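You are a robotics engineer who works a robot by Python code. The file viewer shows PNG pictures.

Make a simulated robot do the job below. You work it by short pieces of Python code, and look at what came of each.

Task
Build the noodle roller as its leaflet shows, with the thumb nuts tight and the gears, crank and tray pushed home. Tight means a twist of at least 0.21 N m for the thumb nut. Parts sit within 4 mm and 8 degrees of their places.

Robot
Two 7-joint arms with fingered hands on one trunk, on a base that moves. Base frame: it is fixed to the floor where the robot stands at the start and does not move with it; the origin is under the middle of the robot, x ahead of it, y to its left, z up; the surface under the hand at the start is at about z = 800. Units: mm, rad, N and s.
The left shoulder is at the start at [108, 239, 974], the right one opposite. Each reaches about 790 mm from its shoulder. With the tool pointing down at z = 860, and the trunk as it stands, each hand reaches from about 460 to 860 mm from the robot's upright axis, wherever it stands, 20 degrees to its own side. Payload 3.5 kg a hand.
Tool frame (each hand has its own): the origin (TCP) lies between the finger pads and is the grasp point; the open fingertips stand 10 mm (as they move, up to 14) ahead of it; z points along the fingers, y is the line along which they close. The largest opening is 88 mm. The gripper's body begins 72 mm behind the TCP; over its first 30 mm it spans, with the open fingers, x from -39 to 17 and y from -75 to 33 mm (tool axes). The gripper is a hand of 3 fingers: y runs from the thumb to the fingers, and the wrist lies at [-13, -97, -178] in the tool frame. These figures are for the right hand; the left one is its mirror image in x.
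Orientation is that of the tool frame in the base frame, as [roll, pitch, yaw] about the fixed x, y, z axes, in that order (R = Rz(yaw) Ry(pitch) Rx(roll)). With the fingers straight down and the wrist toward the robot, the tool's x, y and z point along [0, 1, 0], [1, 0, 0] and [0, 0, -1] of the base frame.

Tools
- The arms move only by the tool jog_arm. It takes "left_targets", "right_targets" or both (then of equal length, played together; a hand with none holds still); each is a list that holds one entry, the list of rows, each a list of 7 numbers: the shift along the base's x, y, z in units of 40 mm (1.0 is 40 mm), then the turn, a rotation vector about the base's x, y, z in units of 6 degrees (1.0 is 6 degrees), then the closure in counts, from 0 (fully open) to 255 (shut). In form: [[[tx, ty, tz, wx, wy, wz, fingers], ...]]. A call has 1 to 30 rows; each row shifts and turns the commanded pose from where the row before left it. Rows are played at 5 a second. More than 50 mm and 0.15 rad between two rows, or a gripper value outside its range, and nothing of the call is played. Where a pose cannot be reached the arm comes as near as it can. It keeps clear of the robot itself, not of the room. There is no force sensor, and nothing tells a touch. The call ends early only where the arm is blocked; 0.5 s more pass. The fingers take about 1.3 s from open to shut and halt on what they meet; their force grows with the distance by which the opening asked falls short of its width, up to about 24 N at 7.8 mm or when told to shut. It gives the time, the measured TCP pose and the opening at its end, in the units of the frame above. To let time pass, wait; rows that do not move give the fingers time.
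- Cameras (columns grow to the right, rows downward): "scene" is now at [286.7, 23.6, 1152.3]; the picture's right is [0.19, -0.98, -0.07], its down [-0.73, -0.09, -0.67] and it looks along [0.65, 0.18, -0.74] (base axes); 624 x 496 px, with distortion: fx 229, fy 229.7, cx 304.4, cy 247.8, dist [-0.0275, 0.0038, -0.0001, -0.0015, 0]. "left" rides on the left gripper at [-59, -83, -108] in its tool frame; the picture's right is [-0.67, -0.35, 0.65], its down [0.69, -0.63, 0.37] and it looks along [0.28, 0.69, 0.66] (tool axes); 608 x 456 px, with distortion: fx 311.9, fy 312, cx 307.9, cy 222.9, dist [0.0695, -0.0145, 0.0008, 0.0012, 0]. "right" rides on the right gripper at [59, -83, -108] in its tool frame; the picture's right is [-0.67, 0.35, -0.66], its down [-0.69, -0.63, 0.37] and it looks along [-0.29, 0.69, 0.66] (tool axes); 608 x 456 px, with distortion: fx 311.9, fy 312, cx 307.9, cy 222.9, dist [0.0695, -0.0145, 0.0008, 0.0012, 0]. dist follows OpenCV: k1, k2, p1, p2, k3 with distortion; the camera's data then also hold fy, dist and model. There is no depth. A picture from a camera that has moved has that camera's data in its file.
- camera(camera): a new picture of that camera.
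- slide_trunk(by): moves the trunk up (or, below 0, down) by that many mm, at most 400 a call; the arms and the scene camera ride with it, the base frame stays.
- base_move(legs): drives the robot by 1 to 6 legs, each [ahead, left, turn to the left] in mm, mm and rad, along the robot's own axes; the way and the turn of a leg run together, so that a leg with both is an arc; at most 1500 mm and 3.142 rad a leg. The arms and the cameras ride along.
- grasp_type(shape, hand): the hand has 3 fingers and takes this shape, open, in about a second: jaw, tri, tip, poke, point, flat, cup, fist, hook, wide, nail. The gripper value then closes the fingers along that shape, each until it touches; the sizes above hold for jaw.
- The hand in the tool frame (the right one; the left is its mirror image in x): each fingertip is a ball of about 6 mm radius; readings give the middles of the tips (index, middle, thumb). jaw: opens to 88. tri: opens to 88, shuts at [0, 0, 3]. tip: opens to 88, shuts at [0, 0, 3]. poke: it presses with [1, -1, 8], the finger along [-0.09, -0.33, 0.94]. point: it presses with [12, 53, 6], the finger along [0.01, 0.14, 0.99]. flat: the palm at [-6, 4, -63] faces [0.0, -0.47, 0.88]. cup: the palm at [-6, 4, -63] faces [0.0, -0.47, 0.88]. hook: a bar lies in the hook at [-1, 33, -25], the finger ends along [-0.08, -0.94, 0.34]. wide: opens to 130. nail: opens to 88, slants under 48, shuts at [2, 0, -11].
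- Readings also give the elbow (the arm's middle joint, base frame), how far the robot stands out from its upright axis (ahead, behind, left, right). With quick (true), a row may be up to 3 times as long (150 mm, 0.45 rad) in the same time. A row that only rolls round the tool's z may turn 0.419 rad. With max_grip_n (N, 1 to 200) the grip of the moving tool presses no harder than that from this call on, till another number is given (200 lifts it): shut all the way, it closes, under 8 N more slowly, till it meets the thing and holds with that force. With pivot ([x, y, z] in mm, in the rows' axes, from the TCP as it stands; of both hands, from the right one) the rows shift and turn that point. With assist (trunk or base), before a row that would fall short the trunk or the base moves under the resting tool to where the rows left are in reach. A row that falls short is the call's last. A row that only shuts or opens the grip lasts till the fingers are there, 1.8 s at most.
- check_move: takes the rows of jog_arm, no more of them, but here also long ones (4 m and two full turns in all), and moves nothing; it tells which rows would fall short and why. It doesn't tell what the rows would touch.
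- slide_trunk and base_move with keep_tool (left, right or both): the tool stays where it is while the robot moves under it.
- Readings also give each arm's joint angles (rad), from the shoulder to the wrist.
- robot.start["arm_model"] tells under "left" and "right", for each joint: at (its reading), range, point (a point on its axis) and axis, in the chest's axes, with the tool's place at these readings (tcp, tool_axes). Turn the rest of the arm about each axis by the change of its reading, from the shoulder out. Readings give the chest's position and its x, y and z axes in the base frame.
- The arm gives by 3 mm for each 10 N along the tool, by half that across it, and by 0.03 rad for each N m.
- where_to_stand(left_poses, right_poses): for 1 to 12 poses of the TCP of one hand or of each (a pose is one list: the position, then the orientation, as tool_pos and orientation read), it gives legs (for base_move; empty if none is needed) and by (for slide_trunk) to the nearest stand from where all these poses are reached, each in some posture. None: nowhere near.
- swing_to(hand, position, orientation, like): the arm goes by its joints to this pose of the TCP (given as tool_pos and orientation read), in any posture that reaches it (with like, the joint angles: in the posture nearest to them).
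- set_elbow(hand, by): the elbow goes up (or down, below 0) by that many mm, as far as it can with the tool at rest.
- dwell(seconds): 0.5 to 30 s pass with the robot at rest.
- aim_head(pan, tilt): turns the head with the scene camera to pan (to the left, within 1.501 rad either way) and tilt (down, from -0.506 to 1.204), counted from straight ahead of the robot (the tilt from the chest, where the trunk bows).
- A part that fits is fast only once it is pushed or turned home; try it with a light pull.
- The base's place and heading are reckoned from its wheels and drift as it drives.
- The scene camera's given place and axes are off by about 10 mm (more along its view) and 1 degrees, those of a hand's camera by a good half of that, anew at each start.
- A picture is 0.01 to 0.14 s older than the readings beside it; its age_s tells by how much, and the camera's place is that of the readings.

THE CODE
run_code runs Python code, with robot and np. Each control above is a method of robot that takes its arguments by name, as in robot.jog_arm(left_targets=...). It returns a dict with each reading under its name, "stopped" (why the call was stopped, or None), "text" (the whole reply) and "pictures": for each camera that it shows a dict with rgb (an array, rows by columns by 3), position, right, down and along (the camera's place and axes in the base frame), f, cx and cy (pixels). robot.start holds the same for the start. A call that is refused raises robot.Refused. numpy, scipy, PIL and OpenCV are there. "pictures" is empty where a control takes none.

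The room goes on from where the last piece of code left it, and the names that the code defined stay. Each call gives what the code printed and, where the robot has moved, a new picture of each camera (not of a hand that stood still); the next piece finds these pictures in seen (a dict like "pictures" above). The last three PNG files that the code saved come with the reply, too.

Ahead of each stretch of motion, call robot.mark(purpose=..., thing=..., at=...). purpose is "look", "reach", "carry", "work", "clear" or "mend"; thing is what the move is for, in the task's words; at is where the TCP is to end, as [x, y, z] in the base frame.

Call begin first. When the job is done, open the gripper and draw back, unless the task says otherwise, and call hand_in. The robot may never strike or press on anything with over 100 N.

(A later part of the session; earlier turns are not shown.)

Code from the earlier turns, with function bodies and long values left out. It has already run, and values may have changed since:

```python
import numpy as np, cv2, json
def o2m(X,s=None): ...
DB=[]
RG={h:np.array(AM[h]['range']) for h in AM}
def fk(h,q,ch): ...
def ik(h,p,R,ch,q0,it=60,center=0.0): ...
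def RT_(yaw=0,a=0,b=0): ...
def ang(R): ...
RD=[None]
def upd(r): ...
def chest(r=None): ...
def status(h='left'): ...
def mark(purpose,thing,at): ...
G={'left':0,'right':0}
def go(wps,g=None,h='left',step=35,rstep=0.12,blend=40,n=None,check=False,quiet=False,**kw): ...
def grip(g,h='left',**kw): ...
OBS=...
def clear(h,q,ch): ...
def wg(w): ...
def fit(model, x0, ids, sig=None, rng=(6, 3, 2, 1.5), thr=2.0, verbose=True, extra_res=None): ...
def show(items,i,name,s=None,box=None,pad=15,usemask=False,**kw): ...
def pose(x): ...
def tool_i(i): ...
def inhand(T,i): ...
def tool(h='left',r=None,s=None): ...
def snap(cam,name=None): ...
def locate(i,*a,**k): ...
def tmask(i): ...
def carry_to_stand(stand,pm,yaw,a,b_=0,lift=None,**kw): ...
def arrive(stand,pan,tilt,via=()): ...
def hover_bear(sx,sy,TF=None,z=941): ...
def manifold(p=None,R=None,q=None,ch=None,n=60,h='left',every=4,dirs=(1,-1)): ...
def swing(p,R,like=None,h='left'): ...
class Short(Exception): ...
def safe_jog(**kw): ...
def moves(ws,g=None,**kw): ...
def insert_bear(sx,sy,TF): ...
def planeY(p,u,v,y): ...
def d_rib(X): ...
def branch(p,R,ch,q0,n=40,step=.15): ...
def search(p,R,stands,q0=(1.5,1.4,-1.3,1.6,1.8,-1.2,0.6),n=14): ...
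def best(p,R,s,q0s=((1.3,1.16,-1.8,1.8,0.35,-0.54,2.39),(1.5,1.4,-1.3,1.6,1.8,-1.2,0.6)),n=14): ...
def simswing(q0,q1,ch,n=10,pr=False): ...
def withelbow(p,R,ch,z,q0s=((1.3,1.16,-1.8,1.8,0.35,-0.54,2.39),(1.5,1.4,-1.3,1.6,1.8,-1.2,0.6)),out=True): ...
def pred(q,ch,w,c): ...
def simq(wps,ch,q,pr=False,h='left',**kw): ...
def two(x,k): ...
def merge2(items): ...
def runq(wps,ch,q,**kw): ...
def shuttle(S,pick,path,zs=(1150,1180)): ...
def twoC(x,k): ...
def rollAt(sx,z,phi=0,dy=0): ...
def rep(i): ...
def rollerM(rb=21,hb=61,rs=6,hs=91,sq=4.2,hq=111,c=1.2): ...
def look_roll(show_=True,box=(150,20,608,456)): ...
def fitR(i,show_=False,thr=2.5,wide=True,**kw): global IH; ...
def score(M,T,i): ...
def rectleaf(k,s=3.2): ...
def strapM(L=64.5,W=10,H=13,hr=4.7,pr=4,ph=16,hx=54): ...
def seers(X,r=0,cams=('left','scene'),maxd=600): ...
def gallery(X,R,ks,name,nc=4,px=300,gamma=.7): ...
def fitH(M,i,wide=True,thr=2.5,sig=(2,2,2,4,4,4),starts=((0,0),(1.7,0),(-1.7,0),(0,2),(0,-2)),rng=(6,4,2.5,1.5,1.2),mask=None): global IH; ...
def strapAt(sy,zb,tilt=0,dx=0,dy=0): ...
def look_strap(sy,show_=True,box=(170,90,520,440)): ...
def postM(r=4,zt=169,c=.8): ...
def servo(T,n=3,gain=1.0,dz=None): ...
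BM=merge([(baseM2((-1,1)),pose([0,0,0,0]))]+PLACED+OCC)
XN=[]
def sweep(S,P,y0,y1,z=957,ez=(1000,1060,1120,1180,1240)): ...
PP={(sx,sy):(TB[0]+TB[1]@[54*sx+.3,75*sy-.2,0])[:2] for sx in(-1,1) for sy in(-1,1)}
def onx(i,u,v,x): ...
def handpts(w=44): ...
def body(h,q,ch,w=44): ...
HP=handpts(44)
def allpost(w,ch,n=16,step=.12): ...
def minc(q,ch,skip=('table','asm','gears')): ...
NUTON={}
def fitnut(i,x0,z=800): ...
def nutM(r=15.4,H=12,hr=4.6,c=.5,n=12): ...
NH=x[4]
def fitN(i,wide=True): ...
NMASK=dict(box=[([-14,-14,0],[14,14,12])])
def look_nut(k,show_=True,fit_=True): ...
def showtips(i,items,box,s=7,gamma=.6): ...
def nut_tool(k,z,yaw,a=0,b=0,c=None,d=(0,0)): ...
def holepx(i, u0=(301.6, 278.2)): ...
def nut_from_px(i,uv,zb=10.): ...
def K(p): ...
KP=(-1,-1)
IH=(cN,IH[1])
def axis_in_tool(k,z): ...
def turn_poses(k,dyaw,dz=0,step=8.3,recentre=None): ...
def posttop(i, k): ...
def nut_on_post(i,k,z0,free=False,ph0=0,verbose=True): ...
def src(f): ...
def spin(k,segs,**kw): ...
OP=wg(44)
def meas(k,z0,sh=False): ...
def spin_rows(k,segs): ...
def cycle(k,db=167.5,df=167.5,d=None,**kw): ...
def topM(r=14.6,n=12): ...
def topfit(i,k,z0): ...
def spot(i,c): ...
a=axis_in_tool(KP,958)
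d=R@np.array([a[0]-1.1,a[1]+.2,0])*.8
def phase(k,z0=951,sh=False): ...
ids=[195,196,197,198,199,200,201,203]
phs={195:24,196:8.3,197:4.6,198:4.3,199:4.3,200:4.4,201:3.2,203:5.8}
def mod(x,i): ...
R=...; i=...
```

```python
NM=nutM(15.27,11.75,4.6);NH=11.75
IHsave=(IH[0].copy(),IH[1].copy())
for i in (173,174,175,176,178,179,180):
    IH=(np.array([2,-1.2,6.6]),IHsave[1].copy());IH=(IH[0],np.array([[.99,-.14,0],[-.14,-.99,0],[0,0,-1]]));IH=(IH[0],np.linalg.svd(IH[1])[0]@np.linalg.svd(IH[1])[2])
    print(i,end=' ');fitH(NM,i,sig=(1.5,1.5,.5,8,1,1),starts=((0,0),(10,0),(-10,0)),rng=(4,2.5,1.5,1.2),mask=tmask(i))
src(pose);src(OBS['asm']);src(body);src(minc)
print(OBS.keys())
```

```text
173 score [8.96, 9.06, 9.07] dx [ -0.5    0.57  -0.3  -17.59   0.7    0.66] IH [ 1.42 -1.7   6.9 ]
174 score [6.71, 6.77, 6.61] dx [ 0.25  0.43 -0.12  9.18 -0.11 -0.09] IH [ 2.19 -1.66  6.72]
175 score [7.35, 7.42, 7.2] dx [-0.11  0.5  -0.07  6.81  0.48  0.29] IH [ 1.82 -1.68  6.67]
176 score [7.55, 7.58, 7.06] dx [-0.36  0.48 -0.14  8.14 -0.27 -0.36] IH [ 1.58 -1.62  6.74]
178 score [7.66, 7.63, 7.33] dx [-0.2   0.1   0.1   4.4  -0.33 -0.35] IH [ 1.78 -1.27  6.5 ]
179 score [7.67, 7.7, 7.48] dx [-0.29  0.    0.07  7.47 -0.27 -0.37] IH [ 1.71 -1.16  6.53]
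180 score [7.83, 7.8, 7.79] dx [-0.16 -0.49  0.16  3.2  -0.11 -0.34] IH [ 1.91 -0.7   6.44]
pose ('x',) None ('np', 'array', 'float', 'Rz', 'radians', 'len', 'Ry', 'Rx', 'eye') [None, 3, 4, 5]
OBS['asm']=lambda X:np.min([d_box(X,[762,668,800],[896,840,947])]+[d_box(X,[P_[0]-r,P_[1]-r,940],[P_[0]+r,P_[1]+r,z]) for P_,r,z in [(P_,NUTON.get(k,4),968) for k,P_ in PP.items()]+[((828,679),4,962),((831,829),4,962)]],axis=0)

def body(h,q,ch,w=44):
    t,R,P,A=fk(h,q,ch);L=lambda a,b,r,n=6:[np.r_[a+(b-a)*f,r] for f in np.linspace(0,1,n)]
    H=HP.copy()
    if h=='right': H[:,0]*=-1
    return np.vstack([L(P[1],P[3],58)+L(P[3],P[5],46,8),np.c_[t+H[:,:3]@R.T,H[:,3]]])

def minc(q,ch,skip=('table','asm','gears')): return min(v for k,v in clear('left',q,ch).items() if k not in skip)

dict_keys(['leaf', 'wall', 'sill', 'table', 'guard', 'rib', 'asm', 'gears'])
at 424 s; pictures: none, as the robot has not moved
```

```python
NUTON[KP]=16
ch=chest();qc=np.array(RD[0]['left_joint angles']);print(qc)
for i in (169,170,171,173,174): print(i,DB[i]['rd']['left_joint angles'],o2m(DB[i]['rd']['left_elbow']) if 0 else '')
def pickpose(X,yaw,z=810.5,a=0,b=0):
    R=RT_(yaw,a,b);return np.array([X[0],X[1],z])-R@np.array([1.8,-.5,0]),R
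for n in (1,2,3):
  for yaw in (-125,-110,-100,-92):
    w=pickpose(XN[n],yaw);B=allpost(w,ch)
    B=[b for b in B if b[2]>.15]
    if not B: print(n,yaw,None);continue
    B.sort(key=lambda b:-min(b[3],45)-10*min(b[2],.5))
    for b in B[:2]: print(n,yaw,b[0],b[1].round(),'%.2f'%b[2],{k:v for k,v in clear('left',b[0],ch).items() if v<70})
```

```text
[-0.85  0.89  0.82  2.16  1.19 -1.39  1.19]
169 [-0.316, 0.997, 0.866, 1.288, 2.292, -2.046, -0.654] 
170 [-0.703, 1.141, 0.349, 1.977, 1.642, -0.803, -0.208] 
171 [-0.569, 1.04, 0.171, 1.838, 1.569, -0.744, -0.333] 
173 [-0.883, 1.058, 0.838, 2.142, 1.653, -1.127, 0.332] 
174 [-0.689, 1.04, 0.859, 2.217, 1.517, -2.272, 2.278] 
1 -125 [-0.04  1.39 -0.48  1.67  2.33 -0.95 -1.27] [ 628.  756. 1145.] 0.53 {'leaf': 46, 'table': -1, 'asm': 51}
1 -125 [ 0.    1.43 -0.55  1.68  2.38 -0.91 -1.31] [ 633.  752. 1154.] 0.48 {'leaf': 49, 'table': -1, 'asm': 52}
1 -110 [-0.05  1.5  -0.59  1.77  2.33 -0.61 -1.2 ] [ 632.  760. 1173.] 0.54 {'leaf': 46, 'table': -1, 'rib': 50, 'asm': 52}
1 -110 [-0.01  1.52 -0.67  1.77  2.38 -0.58 -1.25] [ 636.  755. 1180.] 0.48 {'leaf': 48, 'table': -1, 'rib': 50, 'asm': 52}
1 -100 [-0.24  1.39 -0.34  1.82  2.   -0.59 -0.84] [ 610.  783. 1150.] 0.69 {'leaf': 33, 'table': -1, 'rib': 33, 'asm': 53}
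1 -100 [-0.17  1.47 -0.47  1.82  2.1  -0.5  -0.94] [ 622.  773. 1168.] 0.69 {'leaf': 37, 'table': -1, 'rib': 33, 'asm': 54}
1 -92 [-0.31  1.35 -0.26  1.87  1.77 -0.55 -0.57] [ 599.  793. 1141.] 0.65 {'leaf': 24, 'table': -1, 'rib': 20, 'asm': 58}
1 -92 [-0.33  1.29 -0.19  1.86  1.74 -0.62 -0.55] [ 590.  797. 1128.] 0.65 {'leaf': 23, 'table': -1, 'rib': 20, 'asm': 58}
2 -125 [ 0.34  1.4  -0.86  1.66  2.33 -0.82 -1.2 ] [ 657.  705. 1151.] 0.53 {'leaf': 48, 'table': -1}
2 -125 [ 0.39  1.42 -0.94  1.66  2.37 -0.79 -1.24] [ 660.  701. 1158.] 0.49 {'leaf': 52, 'table': -1}
2 -110 [ 0.28  1.44 -0.86  1.76  2.16 -0.57 -0.97] [ 653.  718. 1161.] 0.70 {'leaf': 47, 'table': -1, 'rib': 55}
2 -110 [ 0.33  1.46 -0.94  1.76  2.2  -0.53 -1.01] [ 657.  713. 1168.] 0.66 {'leaf': 50, 'table': -1, 'rib': 55}
2 -100 [ 0.34  1.5  -1.    1.82  1.97 -0.35 -0.73] [ 657.  716. 1177.] 0.69 {'leaf': 45, 'table': -1, 'rib': 47}
2 -100 [ 0.4   1.51 -1.08  1.83  2.01 -0.32 -0.77] [ 660.  711. 1183.] 0.69 {'leaf': 48, 'table': -1, 'rib': 47}
2 -92 [ 0.6   1.56 -1.36  1.88  1.52 -0.13 -0.22] [ 667.  698. 1202.] 0.63 {'leaf': 45, 'table': -1, 'rib': 45}
2 -92 [ 0.67  1.56 -1.44  1.88  1.5  -0.1  -0.2 ] [ 669.  693. 1207.] 0.63 {'leaf': 46, 'table': -1, 'rib': 45}
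3 -125 [ 0.56  1.27 -0.99  1.58  2.23 -0.84 -1.04] [ 668.  656. 1132.] 0.63 {'leaf': 26, 'table': -1, 'rib': 25}
3 -125 [ 0.61  1.29 -1.07  1.58  2.27 -0.8  -1.08] [ 672.  652. 1140.] 0.59 {'leaf': 33, 'table': -1, 'rib': 25}
3 -110 [ 0.52  1.32 -1.02  1.69  1.99 -0.59 -0.73] [ 667.  669. 1141.] 0.83 {'leaf': 34, 'table': -1, 'rib': 30}
3 -110 [ 0.58  1.34 -1.1   1.69  2.03 -0.55 -0.77] [ 670.  665. 1149.] 0.83 {'leaf': 40, 'table': -1, 'rib': 30}
3 -100 [ 0.53  1.36 -1.07  1.76  1.71 -0.45 -0.38] [ 668.  673. 1150.] 0.76 {'leaf': 41, 'table': -1, 'rib': 36}
3 -100 [ 0.6   1.37 -1.16  1.76  1.73 -0.41 -0.39] [ 671.  668. 1158.] 0.76 {'leaf': 47, 'table': -1, 'rib': 36}
3 -92 [ 0.61  1.39 -1.19  1.81  1.33 -0.35  0.09] [ 672.  669. 1162.] 0.70 {'leaf': 44, 'table': -1, 'rib': 42}
3 -92 [ 0.67  1.4  -1.28  1.81  1.3  -0.32  0.12] [ 675.  664. 1169.] 0.70 {'leaf': 45, 'table': -1, 'rib': 42}
at 424 s; pictures: none, as the robot has not moved
```

```python
p,R=tool()
for yaw in (-110,-118):
  wp=pickpose(XN[1],yaw)
  for via in ([(p+[0,0,35],R),(np.array([735,590,985.]),RT_(-60)),(wp[0]+[4,4,95],wp[1]),(wp[0]+[0,0,55],wp[1])],):
    q1=simq(via,ch,qc,pr=True);q2=simq([wp],ch,q1)
    for ez in (1150,1170):
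        e=withelbow(wp[0]+[0,0,55],wp[1],ch,ez+30,q0s=(q1,));print('   alt',e[0],e[1].round(),e[2:]);simq([wp],ch,e[0])
```

```text
[772. 678. 969.] [-0.86  0.9   0.84  2.16  1.22 -1.4   1.2 ] [ 456.  882. 1128.] {'leaf': 72, 'wall': 148, 'sill': 120, 'table': 157, 'guard': 136, 'rib': 138, 'asm': 2, 'gears': 184}
     [769. 665. 993.] [-0.89  0.93  0.92  2.18  1.34 -1.38  1.06] [ 461.  885. 1142.] {'leaf': 69, 'wall': 151, 'sill': 118, 'table': 181, 'guard': 150, 'rib': 136, 'asm': 17, 'gears': 206}
     [759. 644. 991.] [-0.88  0.93  0.91  2.17  1.44 -1.29  0.78] [ 461.  884. 1139.] {'leaf': 53, 'wall': 161, 'sill': 129, 'table': 179, 'guard': 147, 'rib': 123, 'asm': 25, 'gears': 214}
     [750. 623. 989.] [-0.86  0.95  0.89  2.16  1.57 -1.24  0.5 ] [ 467.  882. 1138.] {'leaf': 42, 'wall': 174, 'sill': 142, 'table': 177, 'guard': 145, 'rib': 115, 'asm': 35, 'gears': 224}
     [740. 601. 986.] [-0.83  0.97  0.86  2.13  1.72 -1.23  0.24] [ 479.  877. 1136.] {'leaf': 37, 'wall': 190, 'sill': 157, 'table': 174, 'guard': 141, 'rib': 112, 'asm': 48, 'gears': 235}
     [729. 576. 975.] [-0.76  1.01  0.79  2.1   1.84 -1.25  0.01] [ 495.  868. 1129.] {'leaf': 31, 'wall': 202, 'sill': 169, 'table': 163, 'guard': 131, 'rib': 106, 'asm': 65, 'gears': 238}
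     [716. 546. 953.] [-0.66  1.04  0.65  2.06  1.91 -1.28 -0.2 ] [ 515.  853. 1117.] {'leaf': 31, 'wall': 217, 'sill': 184, 'table': 141, 'guard': 116, 'rib': 97, 'asm': 80, 'gears': 220}
     [703. 516. 931.] [-0.53  1.07  0.5   2.01  1.98 -1.33 -0.38] [ 538.  833. 1105.] {'leaf': 43, 'wall': 207, 'sill': 182, 'table': 119, 'guard': 103, 'rib': 88, 'asm': 100, 'gears': 202}
     [690. 486. 909.] [-0.38  1.09  0.33  1.94  2.04 -1.39 -0.54] [ 562.  807. 1092.] {'leaf': 31, 'wall': 198, 'sill': 168, 'table': 97, 'guard': 94, 'rib': 82, 'asm': 96, 'gears': 186}
     [684. 476. 866.] [-0.3   1.01  0.21  1.88  1.96 -1.38 -0.63] [ 557.  792. 1064.] {'leaf': 21, 'wall': 200, 'sill': 167, 'table': 54, 'guard': 66, 'rib': 66, 'asm': 72, 'gears': 161}
  err 0.0 margin 0.26 j1 {'leaf': 21, 'table': 54, 'guard': 66, 'rib': 66, 'asm': 2} end [-0.3   1.01  0.21  1.88  1.96 -1.38 -0.63] elb [ 557.  792. 1064.]
  err 0.0 margin 0.65 j4 {'leaf': 20, 'table': -1, 'guard': 33, 'rib': 50, 'asm': 48} end [-0.26  0.9   0.13  1.75  1.88 -1.36 -0.75] elb [ 543.  777. 1033.]
   alt [-0.32  1.49 -0.16  1.87  2.22 -0.79 -0.95] [ 615.  785. 1184.] (np.float64(0.6384355285298553), 50)
  err 0.0 margin 0.65 j4 {'leaf': 36, 'table': -1, 'rib': 50, 'asm': 48} end [-0.21  1.34 -0.3   1.76  2.12 -0.8  -1.  ] elb [ 609.  779. 1135.]
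   alt [-0.29  1.55 -0.24  1.88  2.28 -0.72 -1.02] [ 621.  779. 1199.] (np.float64(0.5775420839874523), 55)
  err 0.0 margin 0.60 j5 {'leaf': 38, 'table': -1, 'rib': 50, 'asm': 49} end [-0.17  1.39 -0.38  1.76  2.17 -0.74 -1.05] elb [ 616.  774. 1147.]
     [772. 678. 969.] [-0.86  0.9   0.84  2.16  1.22 -1.4   1.2 ] [ 456.  882. 1128.] {'leaf': 72, 'wall': 148, 'sill': 120, 'table': 157, 'guard': 136, 'rib': 138, 'asm': 2, 'gears': 184}
     [769. 666. 993.] [-0.89  0.93  0.92  2.18  1.34 -1.38  1.06] [ 461.  885. 1142.] {'leaf': 69, 'wall': 151, 'sill': 118, 'table': 181, 'guard': 150, 'rib': 137, 'asm': 17, 'gears': 205}
     [760. 645. 991.] [-0.88  0.93  0.91  2.18  1.44 -1.29  0.79] [ 461.  885. 1139.] {'leaf': 54, 'wall': 161, 'sill': 128, 'table': 179, 'guard': 147, 'rib': 123, 'asm': 24, 'gears': 213}
     [750. 624. 989.] [-0.87  0.94  0.9   2.16  1.56 -1.24  0.51] [ 467.  882. 1138.] {'leaf': 43, 'wall': 173, 'sill': 141, 'table': 177, 'guard': 145, 'rib': 116, 'asm': 34, 'gears': 223}
     [741. 603. 986.] [-0.83  0.97  0.87  2.13  1.71 -1.23  0.25] [ 478.  878. 1136.] {'leaf': 37, 'wall': 188, 'sill': 156, 'table': 174, 'guard': 142, 'rib': 112, 'asm': 47, 'gears': 234}
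     [731. 580. 977.] [-0.77  1.    0.8   2.1   1.84 -1.25  0.02] [ 493.  869. 1131.] {'leaf': 33, 'wall': 200, 'sill': 167, 'table': 165, 'guard': 133, 'rib': 109, 'asm': 63, 'gears': 240}
     [720. 555. 960.] [-0.68  1.03  0.69  2.05  1.93 -1.29 -0.19] [ 511.  856. 1121.] {'leaf': 33, 'wall': 213, 'sill': 180, 'table': 148, 'guard': 120, 'rib': 104, 'asm': 73, 'gears': 224}
     [709. 529. 941.] [-0.57  1.07  0.56  2.    2.02 -1.34 -0.38] [ 533.  839. 1111.] {'leaf': 43, 'wall': 204, 'sill': 181, 'table': 129, 'guard': 109, 'rib': 99, 'asm': 92, 'gears': 209}
     [698. 504. 923.] [-0.44  1.1   0.41  1.94  2.09 -1.42 -0.54] [ 556.  817. 1101.] {'leaf': 43, 'wall': 193, 'sill': 166, 'table': 111, 'guard': 102, 'rib': 96, 'asm': 100, 'gears': 195}
     [688. 481. 899.] [-0.29  1.1   0.25  1.88  2.13 -1.49 -0.67] [ 574.  793. 1087.] {'leaf': 31, 'wall': 186, 'sill': 154, 'table': 87, 'guard': 94, 'rib': 93, 'asm': 88, 'gears': 181}
  err 0.0 margin 0.26 j1 {'leaf': 22, 'table': 54, 'asm': 2} end [-0.25  1.03  0.18  1.83  2.06 -1.48 -0.73] elb [ 567.  784. 1066.]
  err 0.0 margin 0.70 j4 {'leaf': 21, 'table': -1, 'guard': 39, 'rib': 64, 'asm': 46} end [-0.21  0.91  0.11  1.71  1.96 -1.45 -0.85] elb [ 554.  769. 1035.]
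   alt [-0.24  1.49 -0.22  1.83  2.32 -0.9  -1.08] [ 621.  777. 1182.] (np.float64(0.5459474173655918), 57)
  err 0.0 margin 0.56 j5 {'leaf': 39, 'table': -1, 'rib': 64, 'asm': 49} end [-0.14  1.34 -0.34  1.71  2.22 -0.92 -1.13] elb [ 615.  770. 1133.]
   alt [-0.17  1.58 -0.36  1.83  2.41 -0.81 -1.18] [ 630.  767. 1203.] (np.float64(0.45163774178605687), 64)
  err 0.0 margin 0.47 j5 {'leaf': 44, 'table': -1, 'rib': 64, 'asm': 51} end [-0.08  1.41 -0.47  1.71  2.3  -0.83 -1.2 ] elb [ 626.  762. 1151.]
at 424 s; pictures: none, as the robot has not moved
```

```python
wp=pickpose(XN[1],-112)
qa=simq([(p+[-3,-6,42],R)],ch,qc)
for hz in (60,75):
    e=withelbow(wp[0]+[0,0,hz],wp[1],ch,1185+hz-55,q0s=(q1,));print(e[0],e[1].round(),simswing(qa,e[0],ch,pr=hz==60));simq([wp],ch,e[0])
```

```text
err 0.0 margin 0.25 j1 {'asm': 2} end [-0.9   0.96  0.94  2.19  1.32 -1.47  1.25] elb [ 466.  885. 1149.]
   [ 771.  671. 1002.] [-4. -0. -0.] [ 466.  885. 1149.] {'leaf': 80, 'wall': 149, 'sill': 116, 'table': 190, 'guard': 156, 'rib': 143, 'asm': 25, 'gears': 210}
   [757. 632. 975.] [-18.  -0.   5.] [ 486.  877. 1145.] {'leaf': 60, 'wall': 160, 'sill': 132, 'table': 160, 'guard': 149, 'rib': 119, 'asm': 25, 'gears': 217}
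   [741. 598. 953.] [-32.  -2.   9.] [ 505.  867. 1143.] {'leaf': 44, 'wall': 177, 'sill': 147, 'table': 137, 'guard': 145, 'rib': 98, 'asm': 50, 'gears': 229}
   [725. 569. 936.] [-46.  -4.  11.] [ 524.  857. 1143.] {'leaf': 34, 'wall': 192, 'sill': 161, 'table': 118, 'guard': 142, 'rib': 82, 'asm': 69, 'gears': 243}
   [710. 544. 922.] [-58.  -6.  11.] [ 541.  846. 1145.] {'leaf': 29, 'wall': 207, 'sill': 178, 'table': 103, 'guard': 144, 'rib': 71, 'asm': 89, 'gears': 241}
   [697. 524. 910.] [-70.  -8.  10.] [ 557.  835. 1148.] {'leaf': 31, 'wall': 219, 'sill': 190, 'table': 92, 'guard': 149, 'rib': 63, 'asm': 96, 'gears': 241}
   [686. 507. 900.] [-81.  -8.   8.] [ 571.  825. 1153.] {'leaf': 37, 'wall': 215, 'sill': 185, 'table': 83, 'guard': 156, 'rib': 59, 'asm': 103, 'gears': 245}
   [679. 494. 891.] [-91.  -8.   5.] [ 585.  814. 1159.] {'leaf': 42, 'wall': 211, 'sill': 180, 'table': 75, 'guard': 166, 'rib': 57, 'asm': 98, 'gears': 249}
   [676. 485. 883.] [-99.  -6.   3.] [ 597.  803. 1167.] {'leaf': 44, 'wall': 207, 'sill': 175, 'table': 69, 'guard': 177, 'rib': 59, 'asm': 93, 'gears': 253}
   [677. 479. 877.] [-106.   -4.    1.] [ 607.  793. 1177.] {'leaf': 48, 'wall': 203, 'sill': 170, 'table': 63, 'guard': 186, 'rib': 63, 'asm': 89, 'gears': 257}
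   [684. 476. 871.] [-112.    0.   -0.] [ 616.  784. 1187.] {'leaf': 53, 'wall': 197, 'sill': 164, 'table': 59, 'guard': 197, 'rib': 71, 'asm': 84, 'gears': 261}
[-0.31  1.5  -0.16  1.87  2.25 -0.82 -0.98] [ 616.  784. 1187.] {'leaf': 29, 'wall': 149, 'sill': 116, 'table': 59, 'guard': 142, 'rib': 57, 'asm': 25, 'gears': 210}
  err 0.0 margin 0.62 j5 {'leaf': 36, 'table': -1, 'rib': 54, 'asm': 48} end [-0.19  1.33 -0.31  1.74  2.14 -0.83 -1.03] elb [ 610.  777. 1134.]
[-0.35  1.57 -0.13  1.9   2.32 -0.79 -1.01] [ 619.  782. 1208.] {'leaf': 26, 'wall': 149, 'sill': 116, 'table': 74, 'guard': 148, 'rib': 59, 'asm': 25, 'gears': 210}
  err 0.0 margin 0.56 j5 {'leaf': 37, 'table': -1, 'rib': 54, 'asm': 49} end [-0.18  1.36 -0.34  1.75  2.17 -0.81 -1.05] elb [ 613.  775. 1139.]
at 424 s; pictures: none, as the robot has not moved
```

```python
e=withelbow(wp[0]+[0,0,60],wp[1],ch,1190,q0s=(q1,))
mark('clear','thumb nut',p+[-3,-6,45])
go([(p+[0,0,25],R),(p+[-4,-10,48],R)],g=wg(47),step=25,blend=10)
mark('reach','thumb nut',wp[0])
swing(wp[0]+[0,0,60],wp[1],like=e[0])
def nut_on_table(n,i):
    x=fitnut(i,XN[n],z=803.6);return x
i=snap('left');print(DB[i]['d'] if 'd' in DB[i] else None)
x=nut_on_table(1,i);show([(NM,pose([x[0],x[1],803.6,x[2]]))],i,'a.png',s=6,pad=25);print(tool())
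```

```text
left tcp [ 769.23  664.7  1008.6 ] ang [-3.99 -0.   -0.32] w 45.9 q [-0.867, 0.937, 0.963, 2.227, 1.356, -1.552, 1.271] elb [ 465.  878. 1138.] rob [169.58 480.81 -54.48] tr [-292.0, 163.0] t 424.8  
left tcp [683.26 475.59 871.  ] ang [-111.77   -0.17   -0.03] w 46.3 q [-0.349, 1.484, -0.113, 1.885, 2.232, -0.831, -0.965] elb [ 617.  787. 1183.] rob [169.58 480.81 -54.48] tr [-292.0, 163.0] t 427.1  
[0. 0. 0. 0. 0. 0.]
nut (5.130361557006836, array([687.51, 478.09,  35.39]))
(array([685.06, 475.46, 870.92]), array([[ 0.93, -0.37, -0.  ],
       [-0.37, -0.93, -0.  ],
       [-0.  ,  0.  , -1.  ]]))
at 427 s; pictures: scene, left, a.png
```

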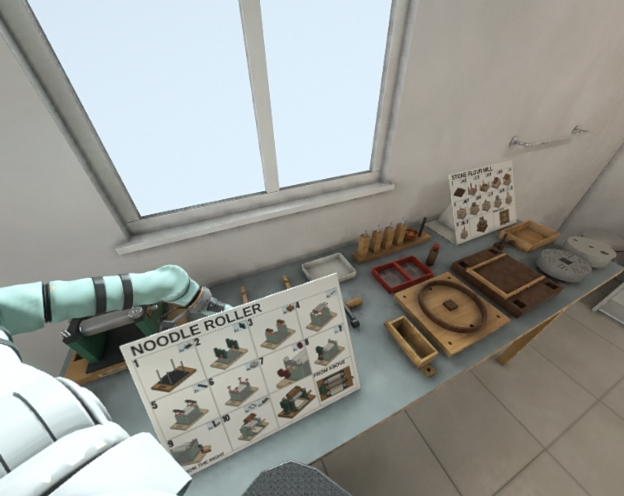

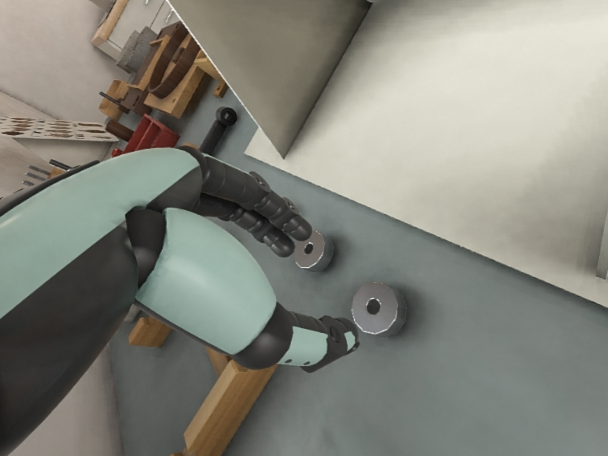

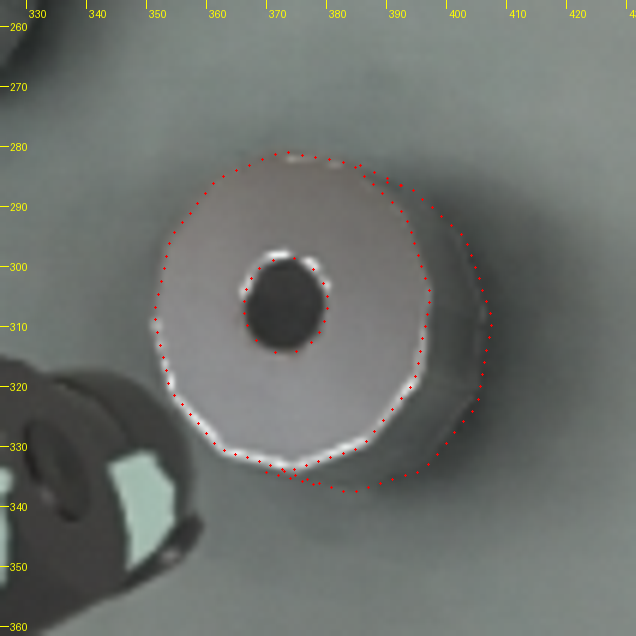

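```python
qc=np.array(RD[0]['left_joint angles'])
for yw in (-101,-128): simq([pickpose(x,yw)],ch,qc)
wp=pickpose(x,-101.5,810.8)
go([(wp[0]+[0,0,18],wp[1]),wp],step=16,blend=5)
i=snap('left');x2=fitnut(i,x,z=803.6);p,R=tool();print('nut in tool',R.T@(np.array([x2[0],x2[1],803.6])-p),p,ang(R));show([(NM,pose([x2[0],x2[1],803.6,x2[2]]))],i,'a.png',s=6,pad=25)
```

```text
err 0.0 margin 0.63 j4 {'leaf': 34, 'table': -1, 'rib': 37, 'asm': 49} end [-0.26  1.36 -0.29  1.8   2.01 -0.65 -0.85] elb [ 605.  786. 1142.]
  err 0.0 margin 0.61 j5 {'leaf': 41, 'table': -1, 'asm': 45} end [-0.1   1.28 -0.31  1.64  2.26 -1.14 -1.2 ] elb [ 615.  762. 1117.]
left tcp [682.99 476.77 809.6 ] ang [-101.4     0.11    0.26] w 46.3 q [-0.283, 1.363, -0.278, 1.829, 1.983, -0.646, -0.841] elb [ 609.  785. 1145.] rob [169.58 480.81 -54.48] tr [-292.0, 163.0] t 428.4  
nut (4.21388578414917, array([685.96, 478.99,  36.87]))
nut in tool [ 2.3  -1.6   6.31] [683.38 477.85 809.9 ] [-101.39    0.07    0.33]
at 428 s; pictures: scene, left, a.png
```

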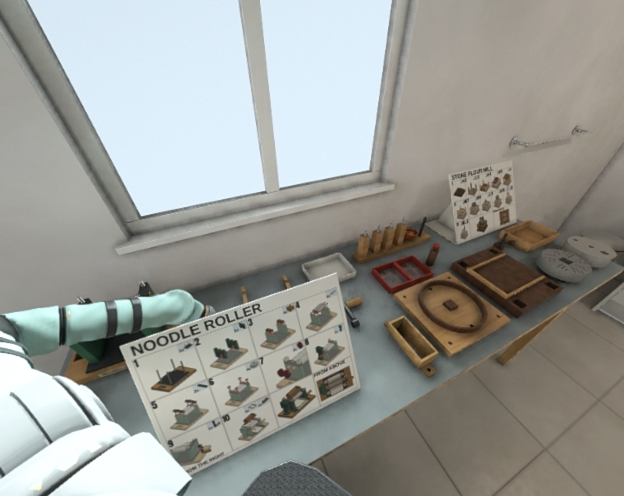

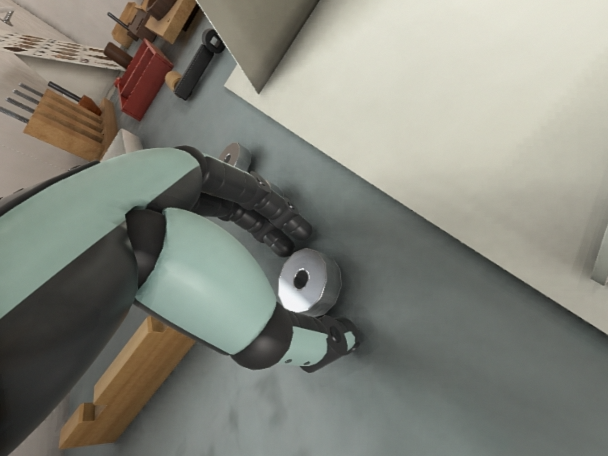

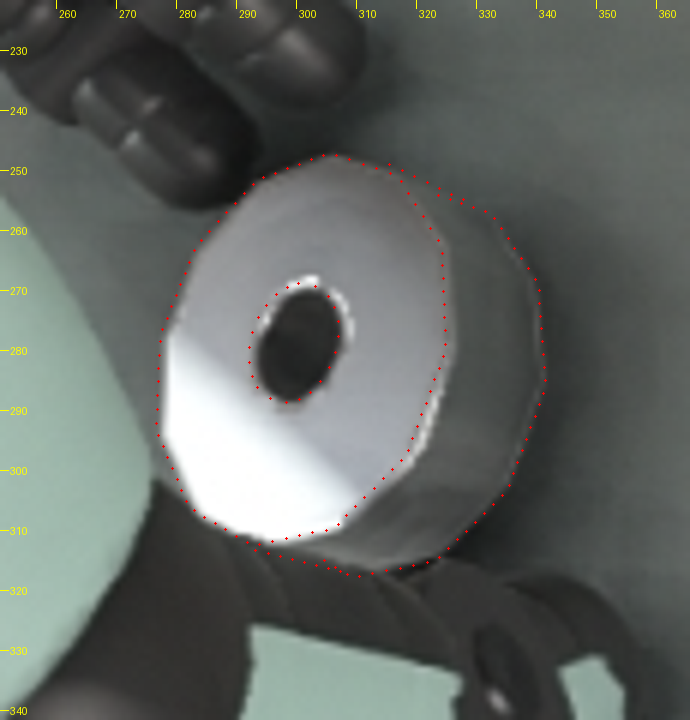

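```python
grip(255) if False else None
r=upd(robot.jog_arm(left_targets=[[[0,0,0,0,0,0,255],[0,0,0,0,0,0,255]]],max_grip_n=9));G['left']=255;status();print(RD[0]['left_fingertips'])
def yawscan(k,q,y0,z=959,a=0,b=0,ch_=None,st=10,lim=(100,-135)):
    ch_=ch_ or ch;lo,hi=RG['left'].T;P=np.array([*PP[k],z]);q0,e=ik('left',P,RT_(y0,a,b),ch_,np.array(q,float),it=80);out={}
    for sg in(1,-1):
        qq=q0;y=y0
        while lim[1]<=y<=lim[0]:
            qn,e=ik('left',P,RT_(y,a,b),ch_,qq,it=20);m=np.minimum(qn-lo,hi-qn)
            if e>.5: break
            out[y]=(qn,m.min(),m.argmin()+1,clear('left',qn,ch_),fk('left',qn,ch_)[2][3]);qq=qn;y+=sg*st
    for y in sorted(out):
        o=out[y];print('  ',y,o[0],'m %.2f j%d'%o[1:3],{k_:v for k_,v in o[3].items() if v<45 and k_!='asm'},o[4].round())
    return out
print('FL');oFL=yawscan((-1,1),[-0.77,0.69,1.17,1.64,1.81,-1.46,-0.1],-15,st=15)
print('RL');oRL=yawscan((1,1),[-0.5,0.98,1.08,1.15,1.77,-1.47,-0.23],-5,st=15)
print('RR');oRR=yawscan((1,-1),[-0.5,0.98,.8,1.5,1.77,-1.47,-0.23],-15,st=15)
```

```text
left tcp [682.82 476.91 809.9 ] ang [-101.4     0.11    0.26] w 24.0 q [-0.283, 1.363, -0.278, 1.829, 1.983, -0.644, -0.84] elb [ 605.  786. 1146.] rob [169.58 480.81 -54.48] tr [-292.0, 163.0] t 430.1  
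[[-4.6, 16.3, 2.2], [9.4, 17.3, 3.3], [-0.4, -19.7, 3.0]]
FL
   -120 [-0.57  1.21  0.82  0.84  2.8  -2.53 -1.15] m 0.06 j5 {} [ 559.  834. 1151.]
   -105 [-0.63  1.12  0.94  0.95  2.67 -2.33 -1.04] m 0.19 j5 {} [ 537.  848. 1141.]
   -90 [-0.68  1.03  1.03  1.08  2.53 -2.12 -0.92] m 0.33 j5 {} [ 511.  860. 1129.]
   -75 [-0.73  0.93  1.09  1.22  2.38 -1.91 -0.77] m 0.43 j1 {} [ 484.  868. 1117.]
   -60 [-0.76  0.84  1.13  1.37  2.22 -1.72 -0.59] m 0.39 j1 {} [ 458.  874. 1107.]
   -45 [-0.79  0.77  1.15  1.51  2.03 -1.55 -0.37] m 0.37 j1 {} [ 435.  876. 1098.]
   -30 [-0.8   0.7   1.15  1.65  1.82 -1.43 -0.09] m 0.35 j1 {} [ 416.  877. 1091.]
   -15 [-0.81  0.66  1.14  1.76  1.6  -1.37  0.24] m 0.34 j1 {} [ 405.  876. 1085.]
   0 [-0.83  0.65  1.11  1.86  1.39 -1.37  0.61] m 0.33 j1 {} [ 400.  877. 1086.]
   15 [-0.82  0.66  1.07  1.92  1.23 -1.48  1.01] m 0.33 j1 {} [ 404.  876. 1084.]
   30 [-0.79  0.69  1.03  1.96  1.14 -1.67  1.39] m 0.36 j1 {} [ 416.  873. 1082.]
   45 [-0.74  0.74  0.98  1.95  1.15 -1.91  1.77] m 0.41 j1 {} [ 435.  867. 1079.]
   60 [-0.67  0.78  0.95  1.92  1.23 -2.18  2.14] m 0.48 j1 {} [ 458.  858. 1075.]
   75 [-0.59  0.83  0.91  1.85  1.4  -2.49  2.55] m 0.37 j6 {} [ 481.  847. 1071.]
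   90 [-0.82  1.12  0.77  1.74  1.7  -2.37  2.98] m 0.02 j7 {} [ 512.  868. 1159.]
RL
   -65 [-0.27  1.24  0.97  0.54  2.14 -1.9  -0.88] m 0.50 j4 {} [ 598.  796. 1144.]
   -50 [-0.43  1.11  1.04  0.87  2.03 -1.67 -0.61] m 0.73 j1 {'wall': 43} [ 560.  823. 1119.]
   -35 [-0.51  1.02  1.05  1.09  1.86 -1.48 -0.33] m 0.64 j1 {'wall': 37} [ 533.  837. 1107.]
   -20 [-0.57  0.97  1.04  1.26  1.66 -1.35 -0.01] m 0.58 j1 {'wall': 34} [ 515.  846. 1101.]
   -5 [-0.6   0.94  1.01  1.38  1.44 -1.3   0.37] m 0.55 j1 {'wall': 35} [ 505.  850. 1099.]
   10 [-0.62  0.95  0.96  1.46  1.26 -1.34  0.78] m 0.54 j1 {'wall': 35} [ 504.  852. 1101.]
   25 [-0.6   0.97  0.91  1.5   1.14 -1.48  1.17] m 0.56 j1 {'wall': 36} [ 511.  848. 1102.]
   40 [-0.54  1.    0.86  1.5   1.09 -1.67  1.52] m 0.61 j1 {'wall': 41} [ 525.  840. 1101.]
   55 [-0.46  1.04  0.81  1.46  1.1  -1.89  1.85] m 0.69 j1 {'sill': 40} [ 543.  826. 1099.]
   70 [-0.35  1.06  0.76  1.37  1.14 -2.12  2.16] m 0.75 j6 {'wall': 43, 'sill': 19} [ 564.  807. 1095.]
   85 [-0.21  1.08  0.73  1.25  1.2  -2.34  2.45] m 0.52 j6 {'wall': 18, 'sill': 14} [ 585.  783. 1092.]
   100 [-0.05  1.1   0.71  1.08  1.24 -2.55  2.74] m 0.26 j7 {'wall': -3, 'sill': 28} [ 607.  756. 1092.]
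RR
   -120 [ 0.34  1.31  0.31  0.4   2.48 -2.49 -1.13] m 0.37 j6 {'wall': -12, 'sill': 5} [ 660.  699. 1157.]
   -105 [ 0.03  1.27  0.49  0.7   2.45 -2.2  -0.97] m 0.41 j5 {'wall': 10, 'sill': 15} [ 633.  745. 1138.]
   -90 [-0.16  1.22  0.63  0.93  2.34 -1.94 -0.81] m 0.53 j5 {'wall': 34, 'sill': 21} [ 608.  775. 1124.]
   -75 [-0.29  1.15  0.73  1.12  2.19 -1.71 -0.62] m 0.68 j5 {'sill': 17} [ 584.  797. 1113.]
   -60 [-0.39  1.09  0.78  1.29  2.01 -1.52 -0.39] m 0.76 j1 {'sill': 15} [ 563.  814. 1106.]
   -45 [-0.46  1.05  0.8   1.44  1.8  -1.37 -0.1 ] m 0.69 j1 {'wall': 44, 'sill': 15} [ 546.  825. 1101.]
   -30 [-0.5   1.02  0.79  1.56  1.57 -1.3   0.26] m 0.65 j1 {'wall': 39, 'sill': 17} [ 536.  832. 1099.]
   -15 [-0.51  1.01  0.77  1.66  1.36 -1.33  0.65] m 0.65 j1 {'wall': 37, 'sill': 21} [ 532.  833. 1097.]
   0 [-0.5   1.03  0.72  1.72  1.21 -1.44  1.05] m 0.66 j1 {'wall': 39, 'sill': 23} [ 537.  830. 1099.]
   15 [-0.45  1.06  0.66  1.74  1.14 -1.62  1.44] m 0.70 j1 {'wall': 38, 'sill': 22} [ 548.  823. 1100.]
   30 [-0.38  1.09  0.59  1.73  1.15 -1.84  1.8 ] m 0.77 j1 {'wall': 41, 'sill': 22} [ 563.  810. 1100.]
   45 [-0.28  1.11  0.51  1.68  1.23 -2.09  2.15] m 0.77 j6 {'sill': 25} [ 580.  793. 1098.]
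   60 [-0.17  1.13  0.44  1.6   1.36 -2.35  2.51] m 0.49 j7 {'sill': 29} [ 596.  773. 1096.]
   75 [-0.05  1.15  0.37  1.48  1.57 -2.62  2.9 ] m 0.10 j7 {'leaf': 44, 'wall': 37, 'sill': 9} [ 612.  753. 1098.]
   90 [ 0.47  1.76 -0.92  1.37  2.02 -1.88  2.98] m 0.02 j7 {'wall': 14, 'sill': -4} [ 652.  724. 1258.]
at 430 s; pictures: scene, left
```

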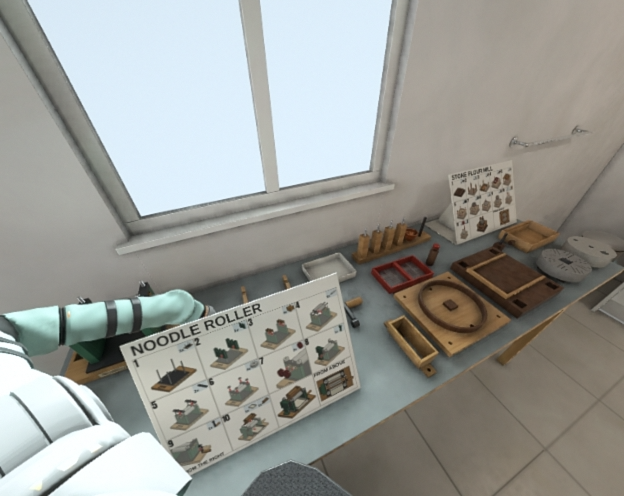

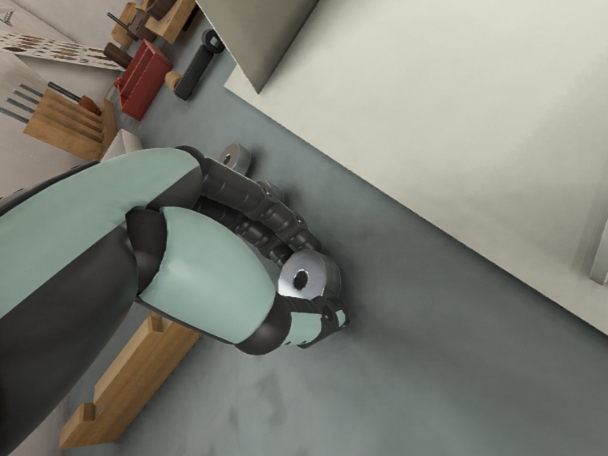

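```python
i=snap('left');IH=(np.array([2,-1.3,6.3]),IH[1]);p,R=tool();IH=inhand(pose([x2[0],x2[1],803.6,x2[2]]),i);IH=(np.array([2,-1.3,6.3]),IH[1])
def fitN(i,wide=True): fitH(NM,i,wide=wide,sig=(1.5,1.5,.5,8,1.5,1.5),starts=((0,0),(10,0),(-10,0)),rng=(4,2.5,1.5,1.2),mask=tmask(i));print('  tilt in hand',np.degrees(IH[1][:2,2]))
fitN(i)
KP=(1,-1);qc=np.array(RD[0]['left_joint angles'])
wh=nut_tool(KP,992,40)
path=[(p+[0,0,50],R),(np.array([705,520,960.]),RT_(-85)),(np.array([790,600,1012.]),RT_(-30)),(wh[0]+[-8,-8,12],wh[1]),wh]
q1=simq(path,ch,qc,pr=True);q2=simq([nut_tool(KP,952,40)],ch,q1);o=yawscan(KP,q2,40,st=16,lim=(60,-95))
```

```text
score [6.37, 6.43, 6.3] dx [ 1.08  0.02 -0.15  7.77 -0.28 -0.79] IH [ 2.71 -2.12  6.46]
  tilt in hand [-0.7  -0.57]
     [681. 479. 819.] [-0.29  1.38 -0.26  1.85  1.99 -0.64 -0.83] [ 605.  789. 1151.] {'leaf': 31, 'wall': 217, 'sill': 186, 'table': 7, 'guard': 163, 'rib': 36, 'asm': 55, 'gears': 220}
     [687. 485. 876.] [-0.5   1.56 -0.05  1.95  2.12 -0.59 -0.79] [ 609.  795. 1211.] {'leaf': 50, 'wall': 216, 'sill': 183, 'table': 64, 'guard': 208, 'rib': 55, 'asm': 84, 'gears': 263}
     [698. 507. 929.] [-0.98  1.59  0.48  2.02  2.16 -0.57 -0.67] [ 586.  816. 1255.] {'leaf': 35, 'wall': 218, 'sill': 192, 'table': 117, 'guard': 230, 'rib': 73, 'asm': 107, 'gears': 280}
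     [714. 528. 964.] [-1.13  1.47  0.73  2.06  2.03 -0.66 -0.37] [ 558.  842. 1256.] {'leaf': 28, 'wall': 219, 'sill': 186, 'table': 152, 'guard': 238, 'rib': 88, 'asm': 100, 'gears': 284}
     [735. 548. 978.] [-1.13  1.38  0.8   2.08  1.83 -0.72 -0.03] [ 540.  857. 1247.] {'leaf': 37, 'wall': 196, 'sill': 163, 'table': 166, 'guard': 233, 'rib': 97, 'asm': 85, 'gears': 274}
     [756. 568. 991.] [-1.13  1.32  0.86  2.08  1.66 -0.79  0.3 ] [ 528.  865. 1241.] {'leaf': 52, 'wall': 174, 'sill': 142, 'table': 179, 'guard': 232, 'rib': 110, 'asm': 72, 'gears': 268}
     [ 776.  587. 1004.] [-1.13  1.3   0.91  2.08  1.53 -0.88  0.62] [ 522.  869. 1239.] {'leaf': 73, 'wall': 147, 'sill': 114, 'table': 192, 'guard': 230, 'rib': 127, 'asm': 61, 'gears': 265}
     [ 796.  604. 1011.] [-1.13  1.31  0.94  2.06  1.42 -0.99  0.94] [ 524.  867. 1241.] {'leaf': 95, 'wall': 125, 'sill': 92, 'table': 199, 'guard': 231, 'rib': 147, 'asm': 55, 'gears': 265}
     [ 813.  618. 1012.] [-1.13  1.35  0.93  2.04  1.33 -1.1   1.26] [ 534.  861. 1246.] {'leaf': 117, 'wall': 107, 'sill': 74, 'table': 200, 'guard': 235, 'rib': 168, 'asm': 50, 'gears': 264}
     [ 829.  631. 1011.] [-1.13  1.41  0.91  1.99  1.31 -1.22  1.55] [ 547.  851. 1254.] {'leaf': 130, 'wall': 91, 'sill': 58, 'table': 199, 'guard': 240, 'rib': 184, 'asm': 47, 'gears': 264}
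     [ 846.  645. 1011.] [-1.13  1.49  0.89  1.92  1.34 -1.34  1.82] [ 563.  837. 1263.] {'leaf': 137, 'wall': 74, 'sill': 41, 'table': 199, 'guard': 247, 'rib': 193, 'asm': 36, 'gears': 267}
     [ 863.  658. 1011.] [-1.13  1.58  0.86  1.82  1.42 -1.44  2.05] [ 580.  819. 1274.] {'leaf': 149, 'wall': 59, 'sill': 26, 'table': 199, 'guard': 253, 'rib': 201, 'asm': 33, 'gears': 271}
     [ 882.  674. 1004.] [-1.13  1.68  0.78  1.68  1.51 -1.47  2.19] [ 597.  798. 1283.] {'leaf': 160, 'wall': 45, 'sill': 12, 'table': 192, 'guard': 260, 'rib': 217, 'asm': 32, 'gears': 273}
  err 0.0 margin 0.02 j1 {'leaf': 27, 'wall': 41, 'sill': 9, 'table': 7, 'rib': 36, 'asm': 27} end [-1.13  1.69  0.76  1.66  1.5  -1.43  2.18] elb [ 598.  795. 1284.]
  err 0.0 margin 0.02 j1 {'wall': 41, 'sill': 12, 'asm': 3} end [-1.13  1.79  0.58  1.63  1.44 -1.24  2.24] elb [ 612.  774. 1290.]
   -88 [-0.34  1.38  0.39  0.94  2.59 -1.65 -0.98] m 0.27 j5 {'wall': 38, 'sill': 20} [ 606.  793. 1168.]
   -72 [-0.55  1.35  0.52  1.14  2.45 -1.34 -0.79] m 0.41 j5 {'sill': 17} [ 583.  819. 1175.]
   -56 [-0.72  1.34  0.59  1.31  2.28 -1.04 -0.54] m 0.43 j1 {'sill': 15} [ 565.  837. 1190.]
   -40 [-0.91  1.39  0.62  1.46  2.06 -0.76 -0.19] m 0.24 j1 {'wall': 42, 'sill': 16} [ 558.  845. 1219.]
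   -24 [-1.11  1.48  0.66  1.57  1.71 -0.57  0.39] m 0.04 j1 {'wall': 38, 'sill': 18} [ 561.  840. 1254.]
   -8 [-1.13  1.5   0.68  1.65  1.34 -0.7   1.05] m 0.02 j1 {'wall': 38, 'sill': 22} [ 564.  836. 1259.]
   8 [-1.12  1.55  0.66  1.7   1.23 -0.91  1.55] m 0.04 j1 {'wall': 38, 'sill': 22} [ 574.  827. 1264.]
   24 [-1.11  1.64  0.63  1.69  1.28 -1.11  1.93] m 0.04 j1 {'wall': 39, 'sill': 22} [ 591.  807. 1274.]
   40 [-1.13  1.77  0.59  1.65  1.43 -1.26  2.24] m 0.02 j1 {'wall': 44, 'sill': 24} [ 610.  779. 1289.]
   56 [-1.13  1.91  0.52  1.56  1.65 -1.35  2.48] m 0.02 j1 {'sill': 27} [ 627.  744. 1302.]
at 430 s; pictures: none, as the robot has not moved
```

```python
print(HP)
for yw in (55,45,30,0,-30,-60):
    o=[]
    for z in (1005,995,985,975,965,958):
        w=nut_tool(KP,z-6.4,yw);X_=np.c_[w[0]+HP[:,:3]@w[1].T];o.append(round(float((OBS['sill'](X_)-HP[:,3]).min())))
    print(yw,o)
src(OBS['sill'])
qa=simq([(p+[0,0,45],R),(p+[8,12,85],R)],ch,qc)
wh=nut_tool(KP,985,50);wv=(wh[0]+[-45,-25,22],wh[1])
for q0 in ([-0.28,1.11,0.51,1.68,1.23,-2.09,2.15],[-0.45,1.2,0.6,1.8,1.3,-2.,2.2]):
    qb,e=ik('left',*wv,ch,np.array(q0),it=60);print(qb,e,simswing(qa,qb,ch,pr=True));q2=simq([wh,nut_tool(KP,952,50)],ch,qb)
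```

```text
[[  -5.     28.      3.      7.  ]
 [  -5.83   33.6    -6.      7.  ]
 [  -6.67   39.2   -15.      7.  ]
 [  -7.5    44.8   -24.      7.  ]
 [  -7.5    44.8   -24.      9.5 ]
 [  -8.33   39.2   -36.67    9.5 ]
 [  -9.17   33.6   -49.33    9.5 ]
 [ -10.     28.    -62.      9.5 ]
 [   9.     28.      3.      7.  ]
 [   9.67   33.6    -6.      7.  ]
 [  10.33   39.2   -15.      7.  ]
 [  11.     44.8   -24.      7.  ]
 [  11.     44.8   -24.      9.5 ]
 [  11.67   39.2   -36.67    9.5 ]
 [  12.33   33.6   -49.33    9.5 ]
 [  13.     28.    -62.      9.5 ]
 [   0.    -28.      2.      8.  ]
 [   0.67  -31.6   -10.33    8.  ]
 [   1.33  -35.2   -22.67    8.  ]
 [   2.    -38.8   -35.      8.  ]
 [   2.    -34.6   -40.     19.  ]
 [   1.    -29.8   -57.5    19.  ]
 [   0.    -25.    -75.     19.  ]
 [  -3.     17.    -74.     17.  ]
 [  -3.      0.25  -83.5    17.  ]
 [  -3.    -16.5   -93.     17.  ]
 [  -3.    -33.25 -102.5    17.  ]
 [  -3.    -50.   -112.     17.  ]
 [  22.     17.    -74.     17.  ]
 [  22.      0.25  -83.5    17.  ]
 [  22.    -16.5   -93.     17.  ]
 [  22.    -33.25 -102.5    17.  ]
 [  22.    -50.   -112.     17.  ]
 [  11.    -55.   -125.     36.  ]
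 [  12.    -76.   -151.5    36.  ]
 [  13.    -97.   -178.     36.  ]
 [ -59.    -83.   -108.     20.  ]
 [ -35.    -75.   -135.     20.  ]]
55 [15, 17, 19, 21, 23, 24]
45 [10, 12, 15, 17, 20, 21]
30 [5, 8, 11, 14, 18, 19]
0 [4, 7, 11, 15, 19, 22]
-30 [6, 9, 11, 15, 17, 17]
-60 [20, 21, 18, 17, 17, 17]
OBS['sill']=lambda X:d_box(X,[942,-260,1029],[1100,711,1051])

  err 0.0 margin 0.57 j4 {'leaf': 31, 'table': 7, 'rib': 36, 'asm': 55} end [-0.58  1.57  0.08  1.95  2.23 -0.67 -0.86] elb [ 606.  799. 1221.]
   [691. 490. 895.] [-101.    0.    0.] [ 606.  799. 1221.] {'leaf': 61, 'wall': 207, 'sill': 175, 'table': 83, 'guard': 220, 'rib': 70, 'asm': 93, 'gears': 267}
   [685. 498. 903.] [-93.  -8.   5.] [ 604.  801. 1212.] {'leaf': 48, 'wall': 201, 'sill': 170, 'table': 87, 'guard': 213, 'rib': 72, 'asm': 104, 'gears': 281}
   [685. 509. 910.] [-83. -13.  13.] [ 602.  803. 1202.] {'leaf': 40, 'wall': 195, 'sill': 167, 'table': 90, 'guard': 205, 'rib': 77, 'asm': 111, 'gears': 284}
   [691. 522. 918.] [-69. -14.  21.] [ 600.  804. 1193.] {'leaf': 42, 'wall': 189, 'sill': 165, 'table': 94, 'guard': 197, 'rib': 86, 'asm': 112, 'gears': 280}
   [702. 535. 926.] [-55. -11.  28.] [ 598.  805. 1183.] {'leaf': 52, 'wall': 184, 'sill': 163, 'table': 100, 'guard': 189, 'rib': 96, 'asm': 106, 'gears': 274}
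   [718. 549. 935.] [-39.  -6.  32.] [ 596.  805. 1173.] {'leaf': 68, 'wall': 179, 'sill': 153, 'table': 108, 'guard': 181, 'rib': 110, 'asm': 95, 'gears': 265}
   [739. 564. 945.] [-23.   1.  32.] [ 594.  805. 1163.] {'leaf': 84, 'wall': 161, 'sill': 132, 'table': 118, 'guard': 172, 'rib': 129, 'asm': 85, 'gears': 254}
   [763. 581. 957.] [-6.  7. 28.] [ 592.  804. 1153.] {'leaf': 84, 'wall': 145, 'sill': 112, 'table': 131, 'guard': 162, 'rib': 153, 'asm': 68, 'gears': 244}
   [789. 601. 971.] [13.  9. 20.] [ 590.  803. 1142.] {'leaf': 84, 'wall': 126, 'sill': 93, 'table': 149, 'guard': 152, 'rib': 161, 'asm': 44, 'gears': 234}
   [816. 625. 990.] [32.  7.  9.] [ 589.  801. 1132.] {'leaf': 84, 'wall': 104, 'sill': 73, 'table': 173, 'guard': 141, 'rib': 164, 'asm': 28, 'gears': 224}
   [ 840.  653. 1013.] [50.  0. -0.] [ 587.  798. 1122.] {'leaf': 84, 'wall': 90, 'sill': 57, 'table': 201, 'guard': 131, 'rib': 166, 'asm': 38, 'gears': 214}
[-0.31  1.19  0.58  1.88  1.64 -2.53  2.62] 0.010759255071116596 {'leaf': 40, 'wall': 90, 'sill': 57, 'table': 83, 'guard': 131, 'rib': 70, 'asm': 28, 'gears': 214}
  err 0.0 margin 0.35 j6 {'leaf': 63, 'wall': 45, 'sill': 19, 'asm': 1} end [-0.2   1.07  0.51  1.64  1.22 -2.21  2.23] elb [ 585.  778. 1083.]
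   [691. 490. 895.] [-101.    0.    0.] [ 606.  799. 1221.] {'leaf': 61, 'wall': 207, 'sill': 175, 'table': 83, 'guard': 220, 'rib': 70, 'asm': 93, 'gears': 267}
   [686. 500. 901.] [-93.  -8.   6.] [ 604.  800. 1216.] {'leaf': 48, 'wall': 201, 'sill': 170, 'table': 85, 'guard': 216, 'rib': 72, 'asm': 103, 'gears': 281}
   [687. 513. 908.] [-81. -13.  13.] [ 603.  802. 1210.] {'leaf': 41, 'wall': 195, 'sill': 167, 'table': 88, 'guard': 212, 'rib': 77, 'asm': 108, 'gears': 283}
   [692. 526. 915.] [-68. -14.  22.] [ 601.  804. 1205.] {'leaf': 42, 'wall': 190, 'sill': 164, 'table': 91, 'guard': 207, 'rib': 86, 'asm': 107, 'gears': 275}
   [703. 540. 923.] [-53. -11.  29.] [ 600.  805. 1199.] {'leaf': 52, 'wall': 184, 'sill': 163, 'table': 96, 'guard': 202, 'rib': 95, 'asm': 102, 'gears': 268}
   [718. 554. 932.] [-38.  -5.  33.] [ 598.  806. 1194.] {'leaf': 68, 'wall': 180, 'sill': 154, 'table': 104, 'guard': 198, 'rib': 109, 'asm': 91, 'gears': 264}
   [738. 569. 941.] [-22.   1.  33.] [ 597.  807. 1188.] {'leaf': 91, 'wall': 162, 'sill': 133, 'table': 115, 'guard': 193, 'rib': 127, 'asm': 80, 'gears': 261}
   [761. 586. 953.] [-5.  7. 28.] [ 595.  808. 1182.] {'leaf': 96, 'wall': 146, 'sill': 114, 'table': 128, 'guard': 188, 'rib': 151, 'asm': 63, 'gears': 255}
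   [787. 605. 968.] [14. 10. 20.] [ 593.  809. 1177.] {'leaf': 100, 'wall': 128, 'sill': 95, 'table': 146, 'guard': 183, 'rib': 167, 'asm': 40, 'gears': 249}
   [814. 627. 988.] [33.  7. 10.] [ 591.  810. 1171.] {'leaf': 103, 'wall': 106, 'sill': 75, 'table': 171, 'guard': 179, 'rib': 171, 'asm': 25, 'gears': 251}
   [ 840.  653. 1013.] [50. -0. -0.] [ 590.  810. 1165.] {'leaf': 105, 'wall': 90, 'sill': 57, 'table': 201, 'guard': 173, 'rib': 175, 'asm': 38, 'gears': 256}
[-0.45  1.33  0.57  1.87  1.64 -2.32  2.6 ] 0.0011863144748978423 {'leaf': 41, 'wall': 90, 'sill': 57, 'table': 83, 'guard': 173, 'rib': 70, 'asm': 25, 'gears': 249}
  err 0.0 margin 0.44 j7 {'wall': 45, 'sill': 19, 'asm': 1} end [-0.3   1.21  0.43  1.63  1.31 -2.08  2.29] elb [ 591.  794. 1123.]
at 430 s; pictures: none, as the robot has not moved
```

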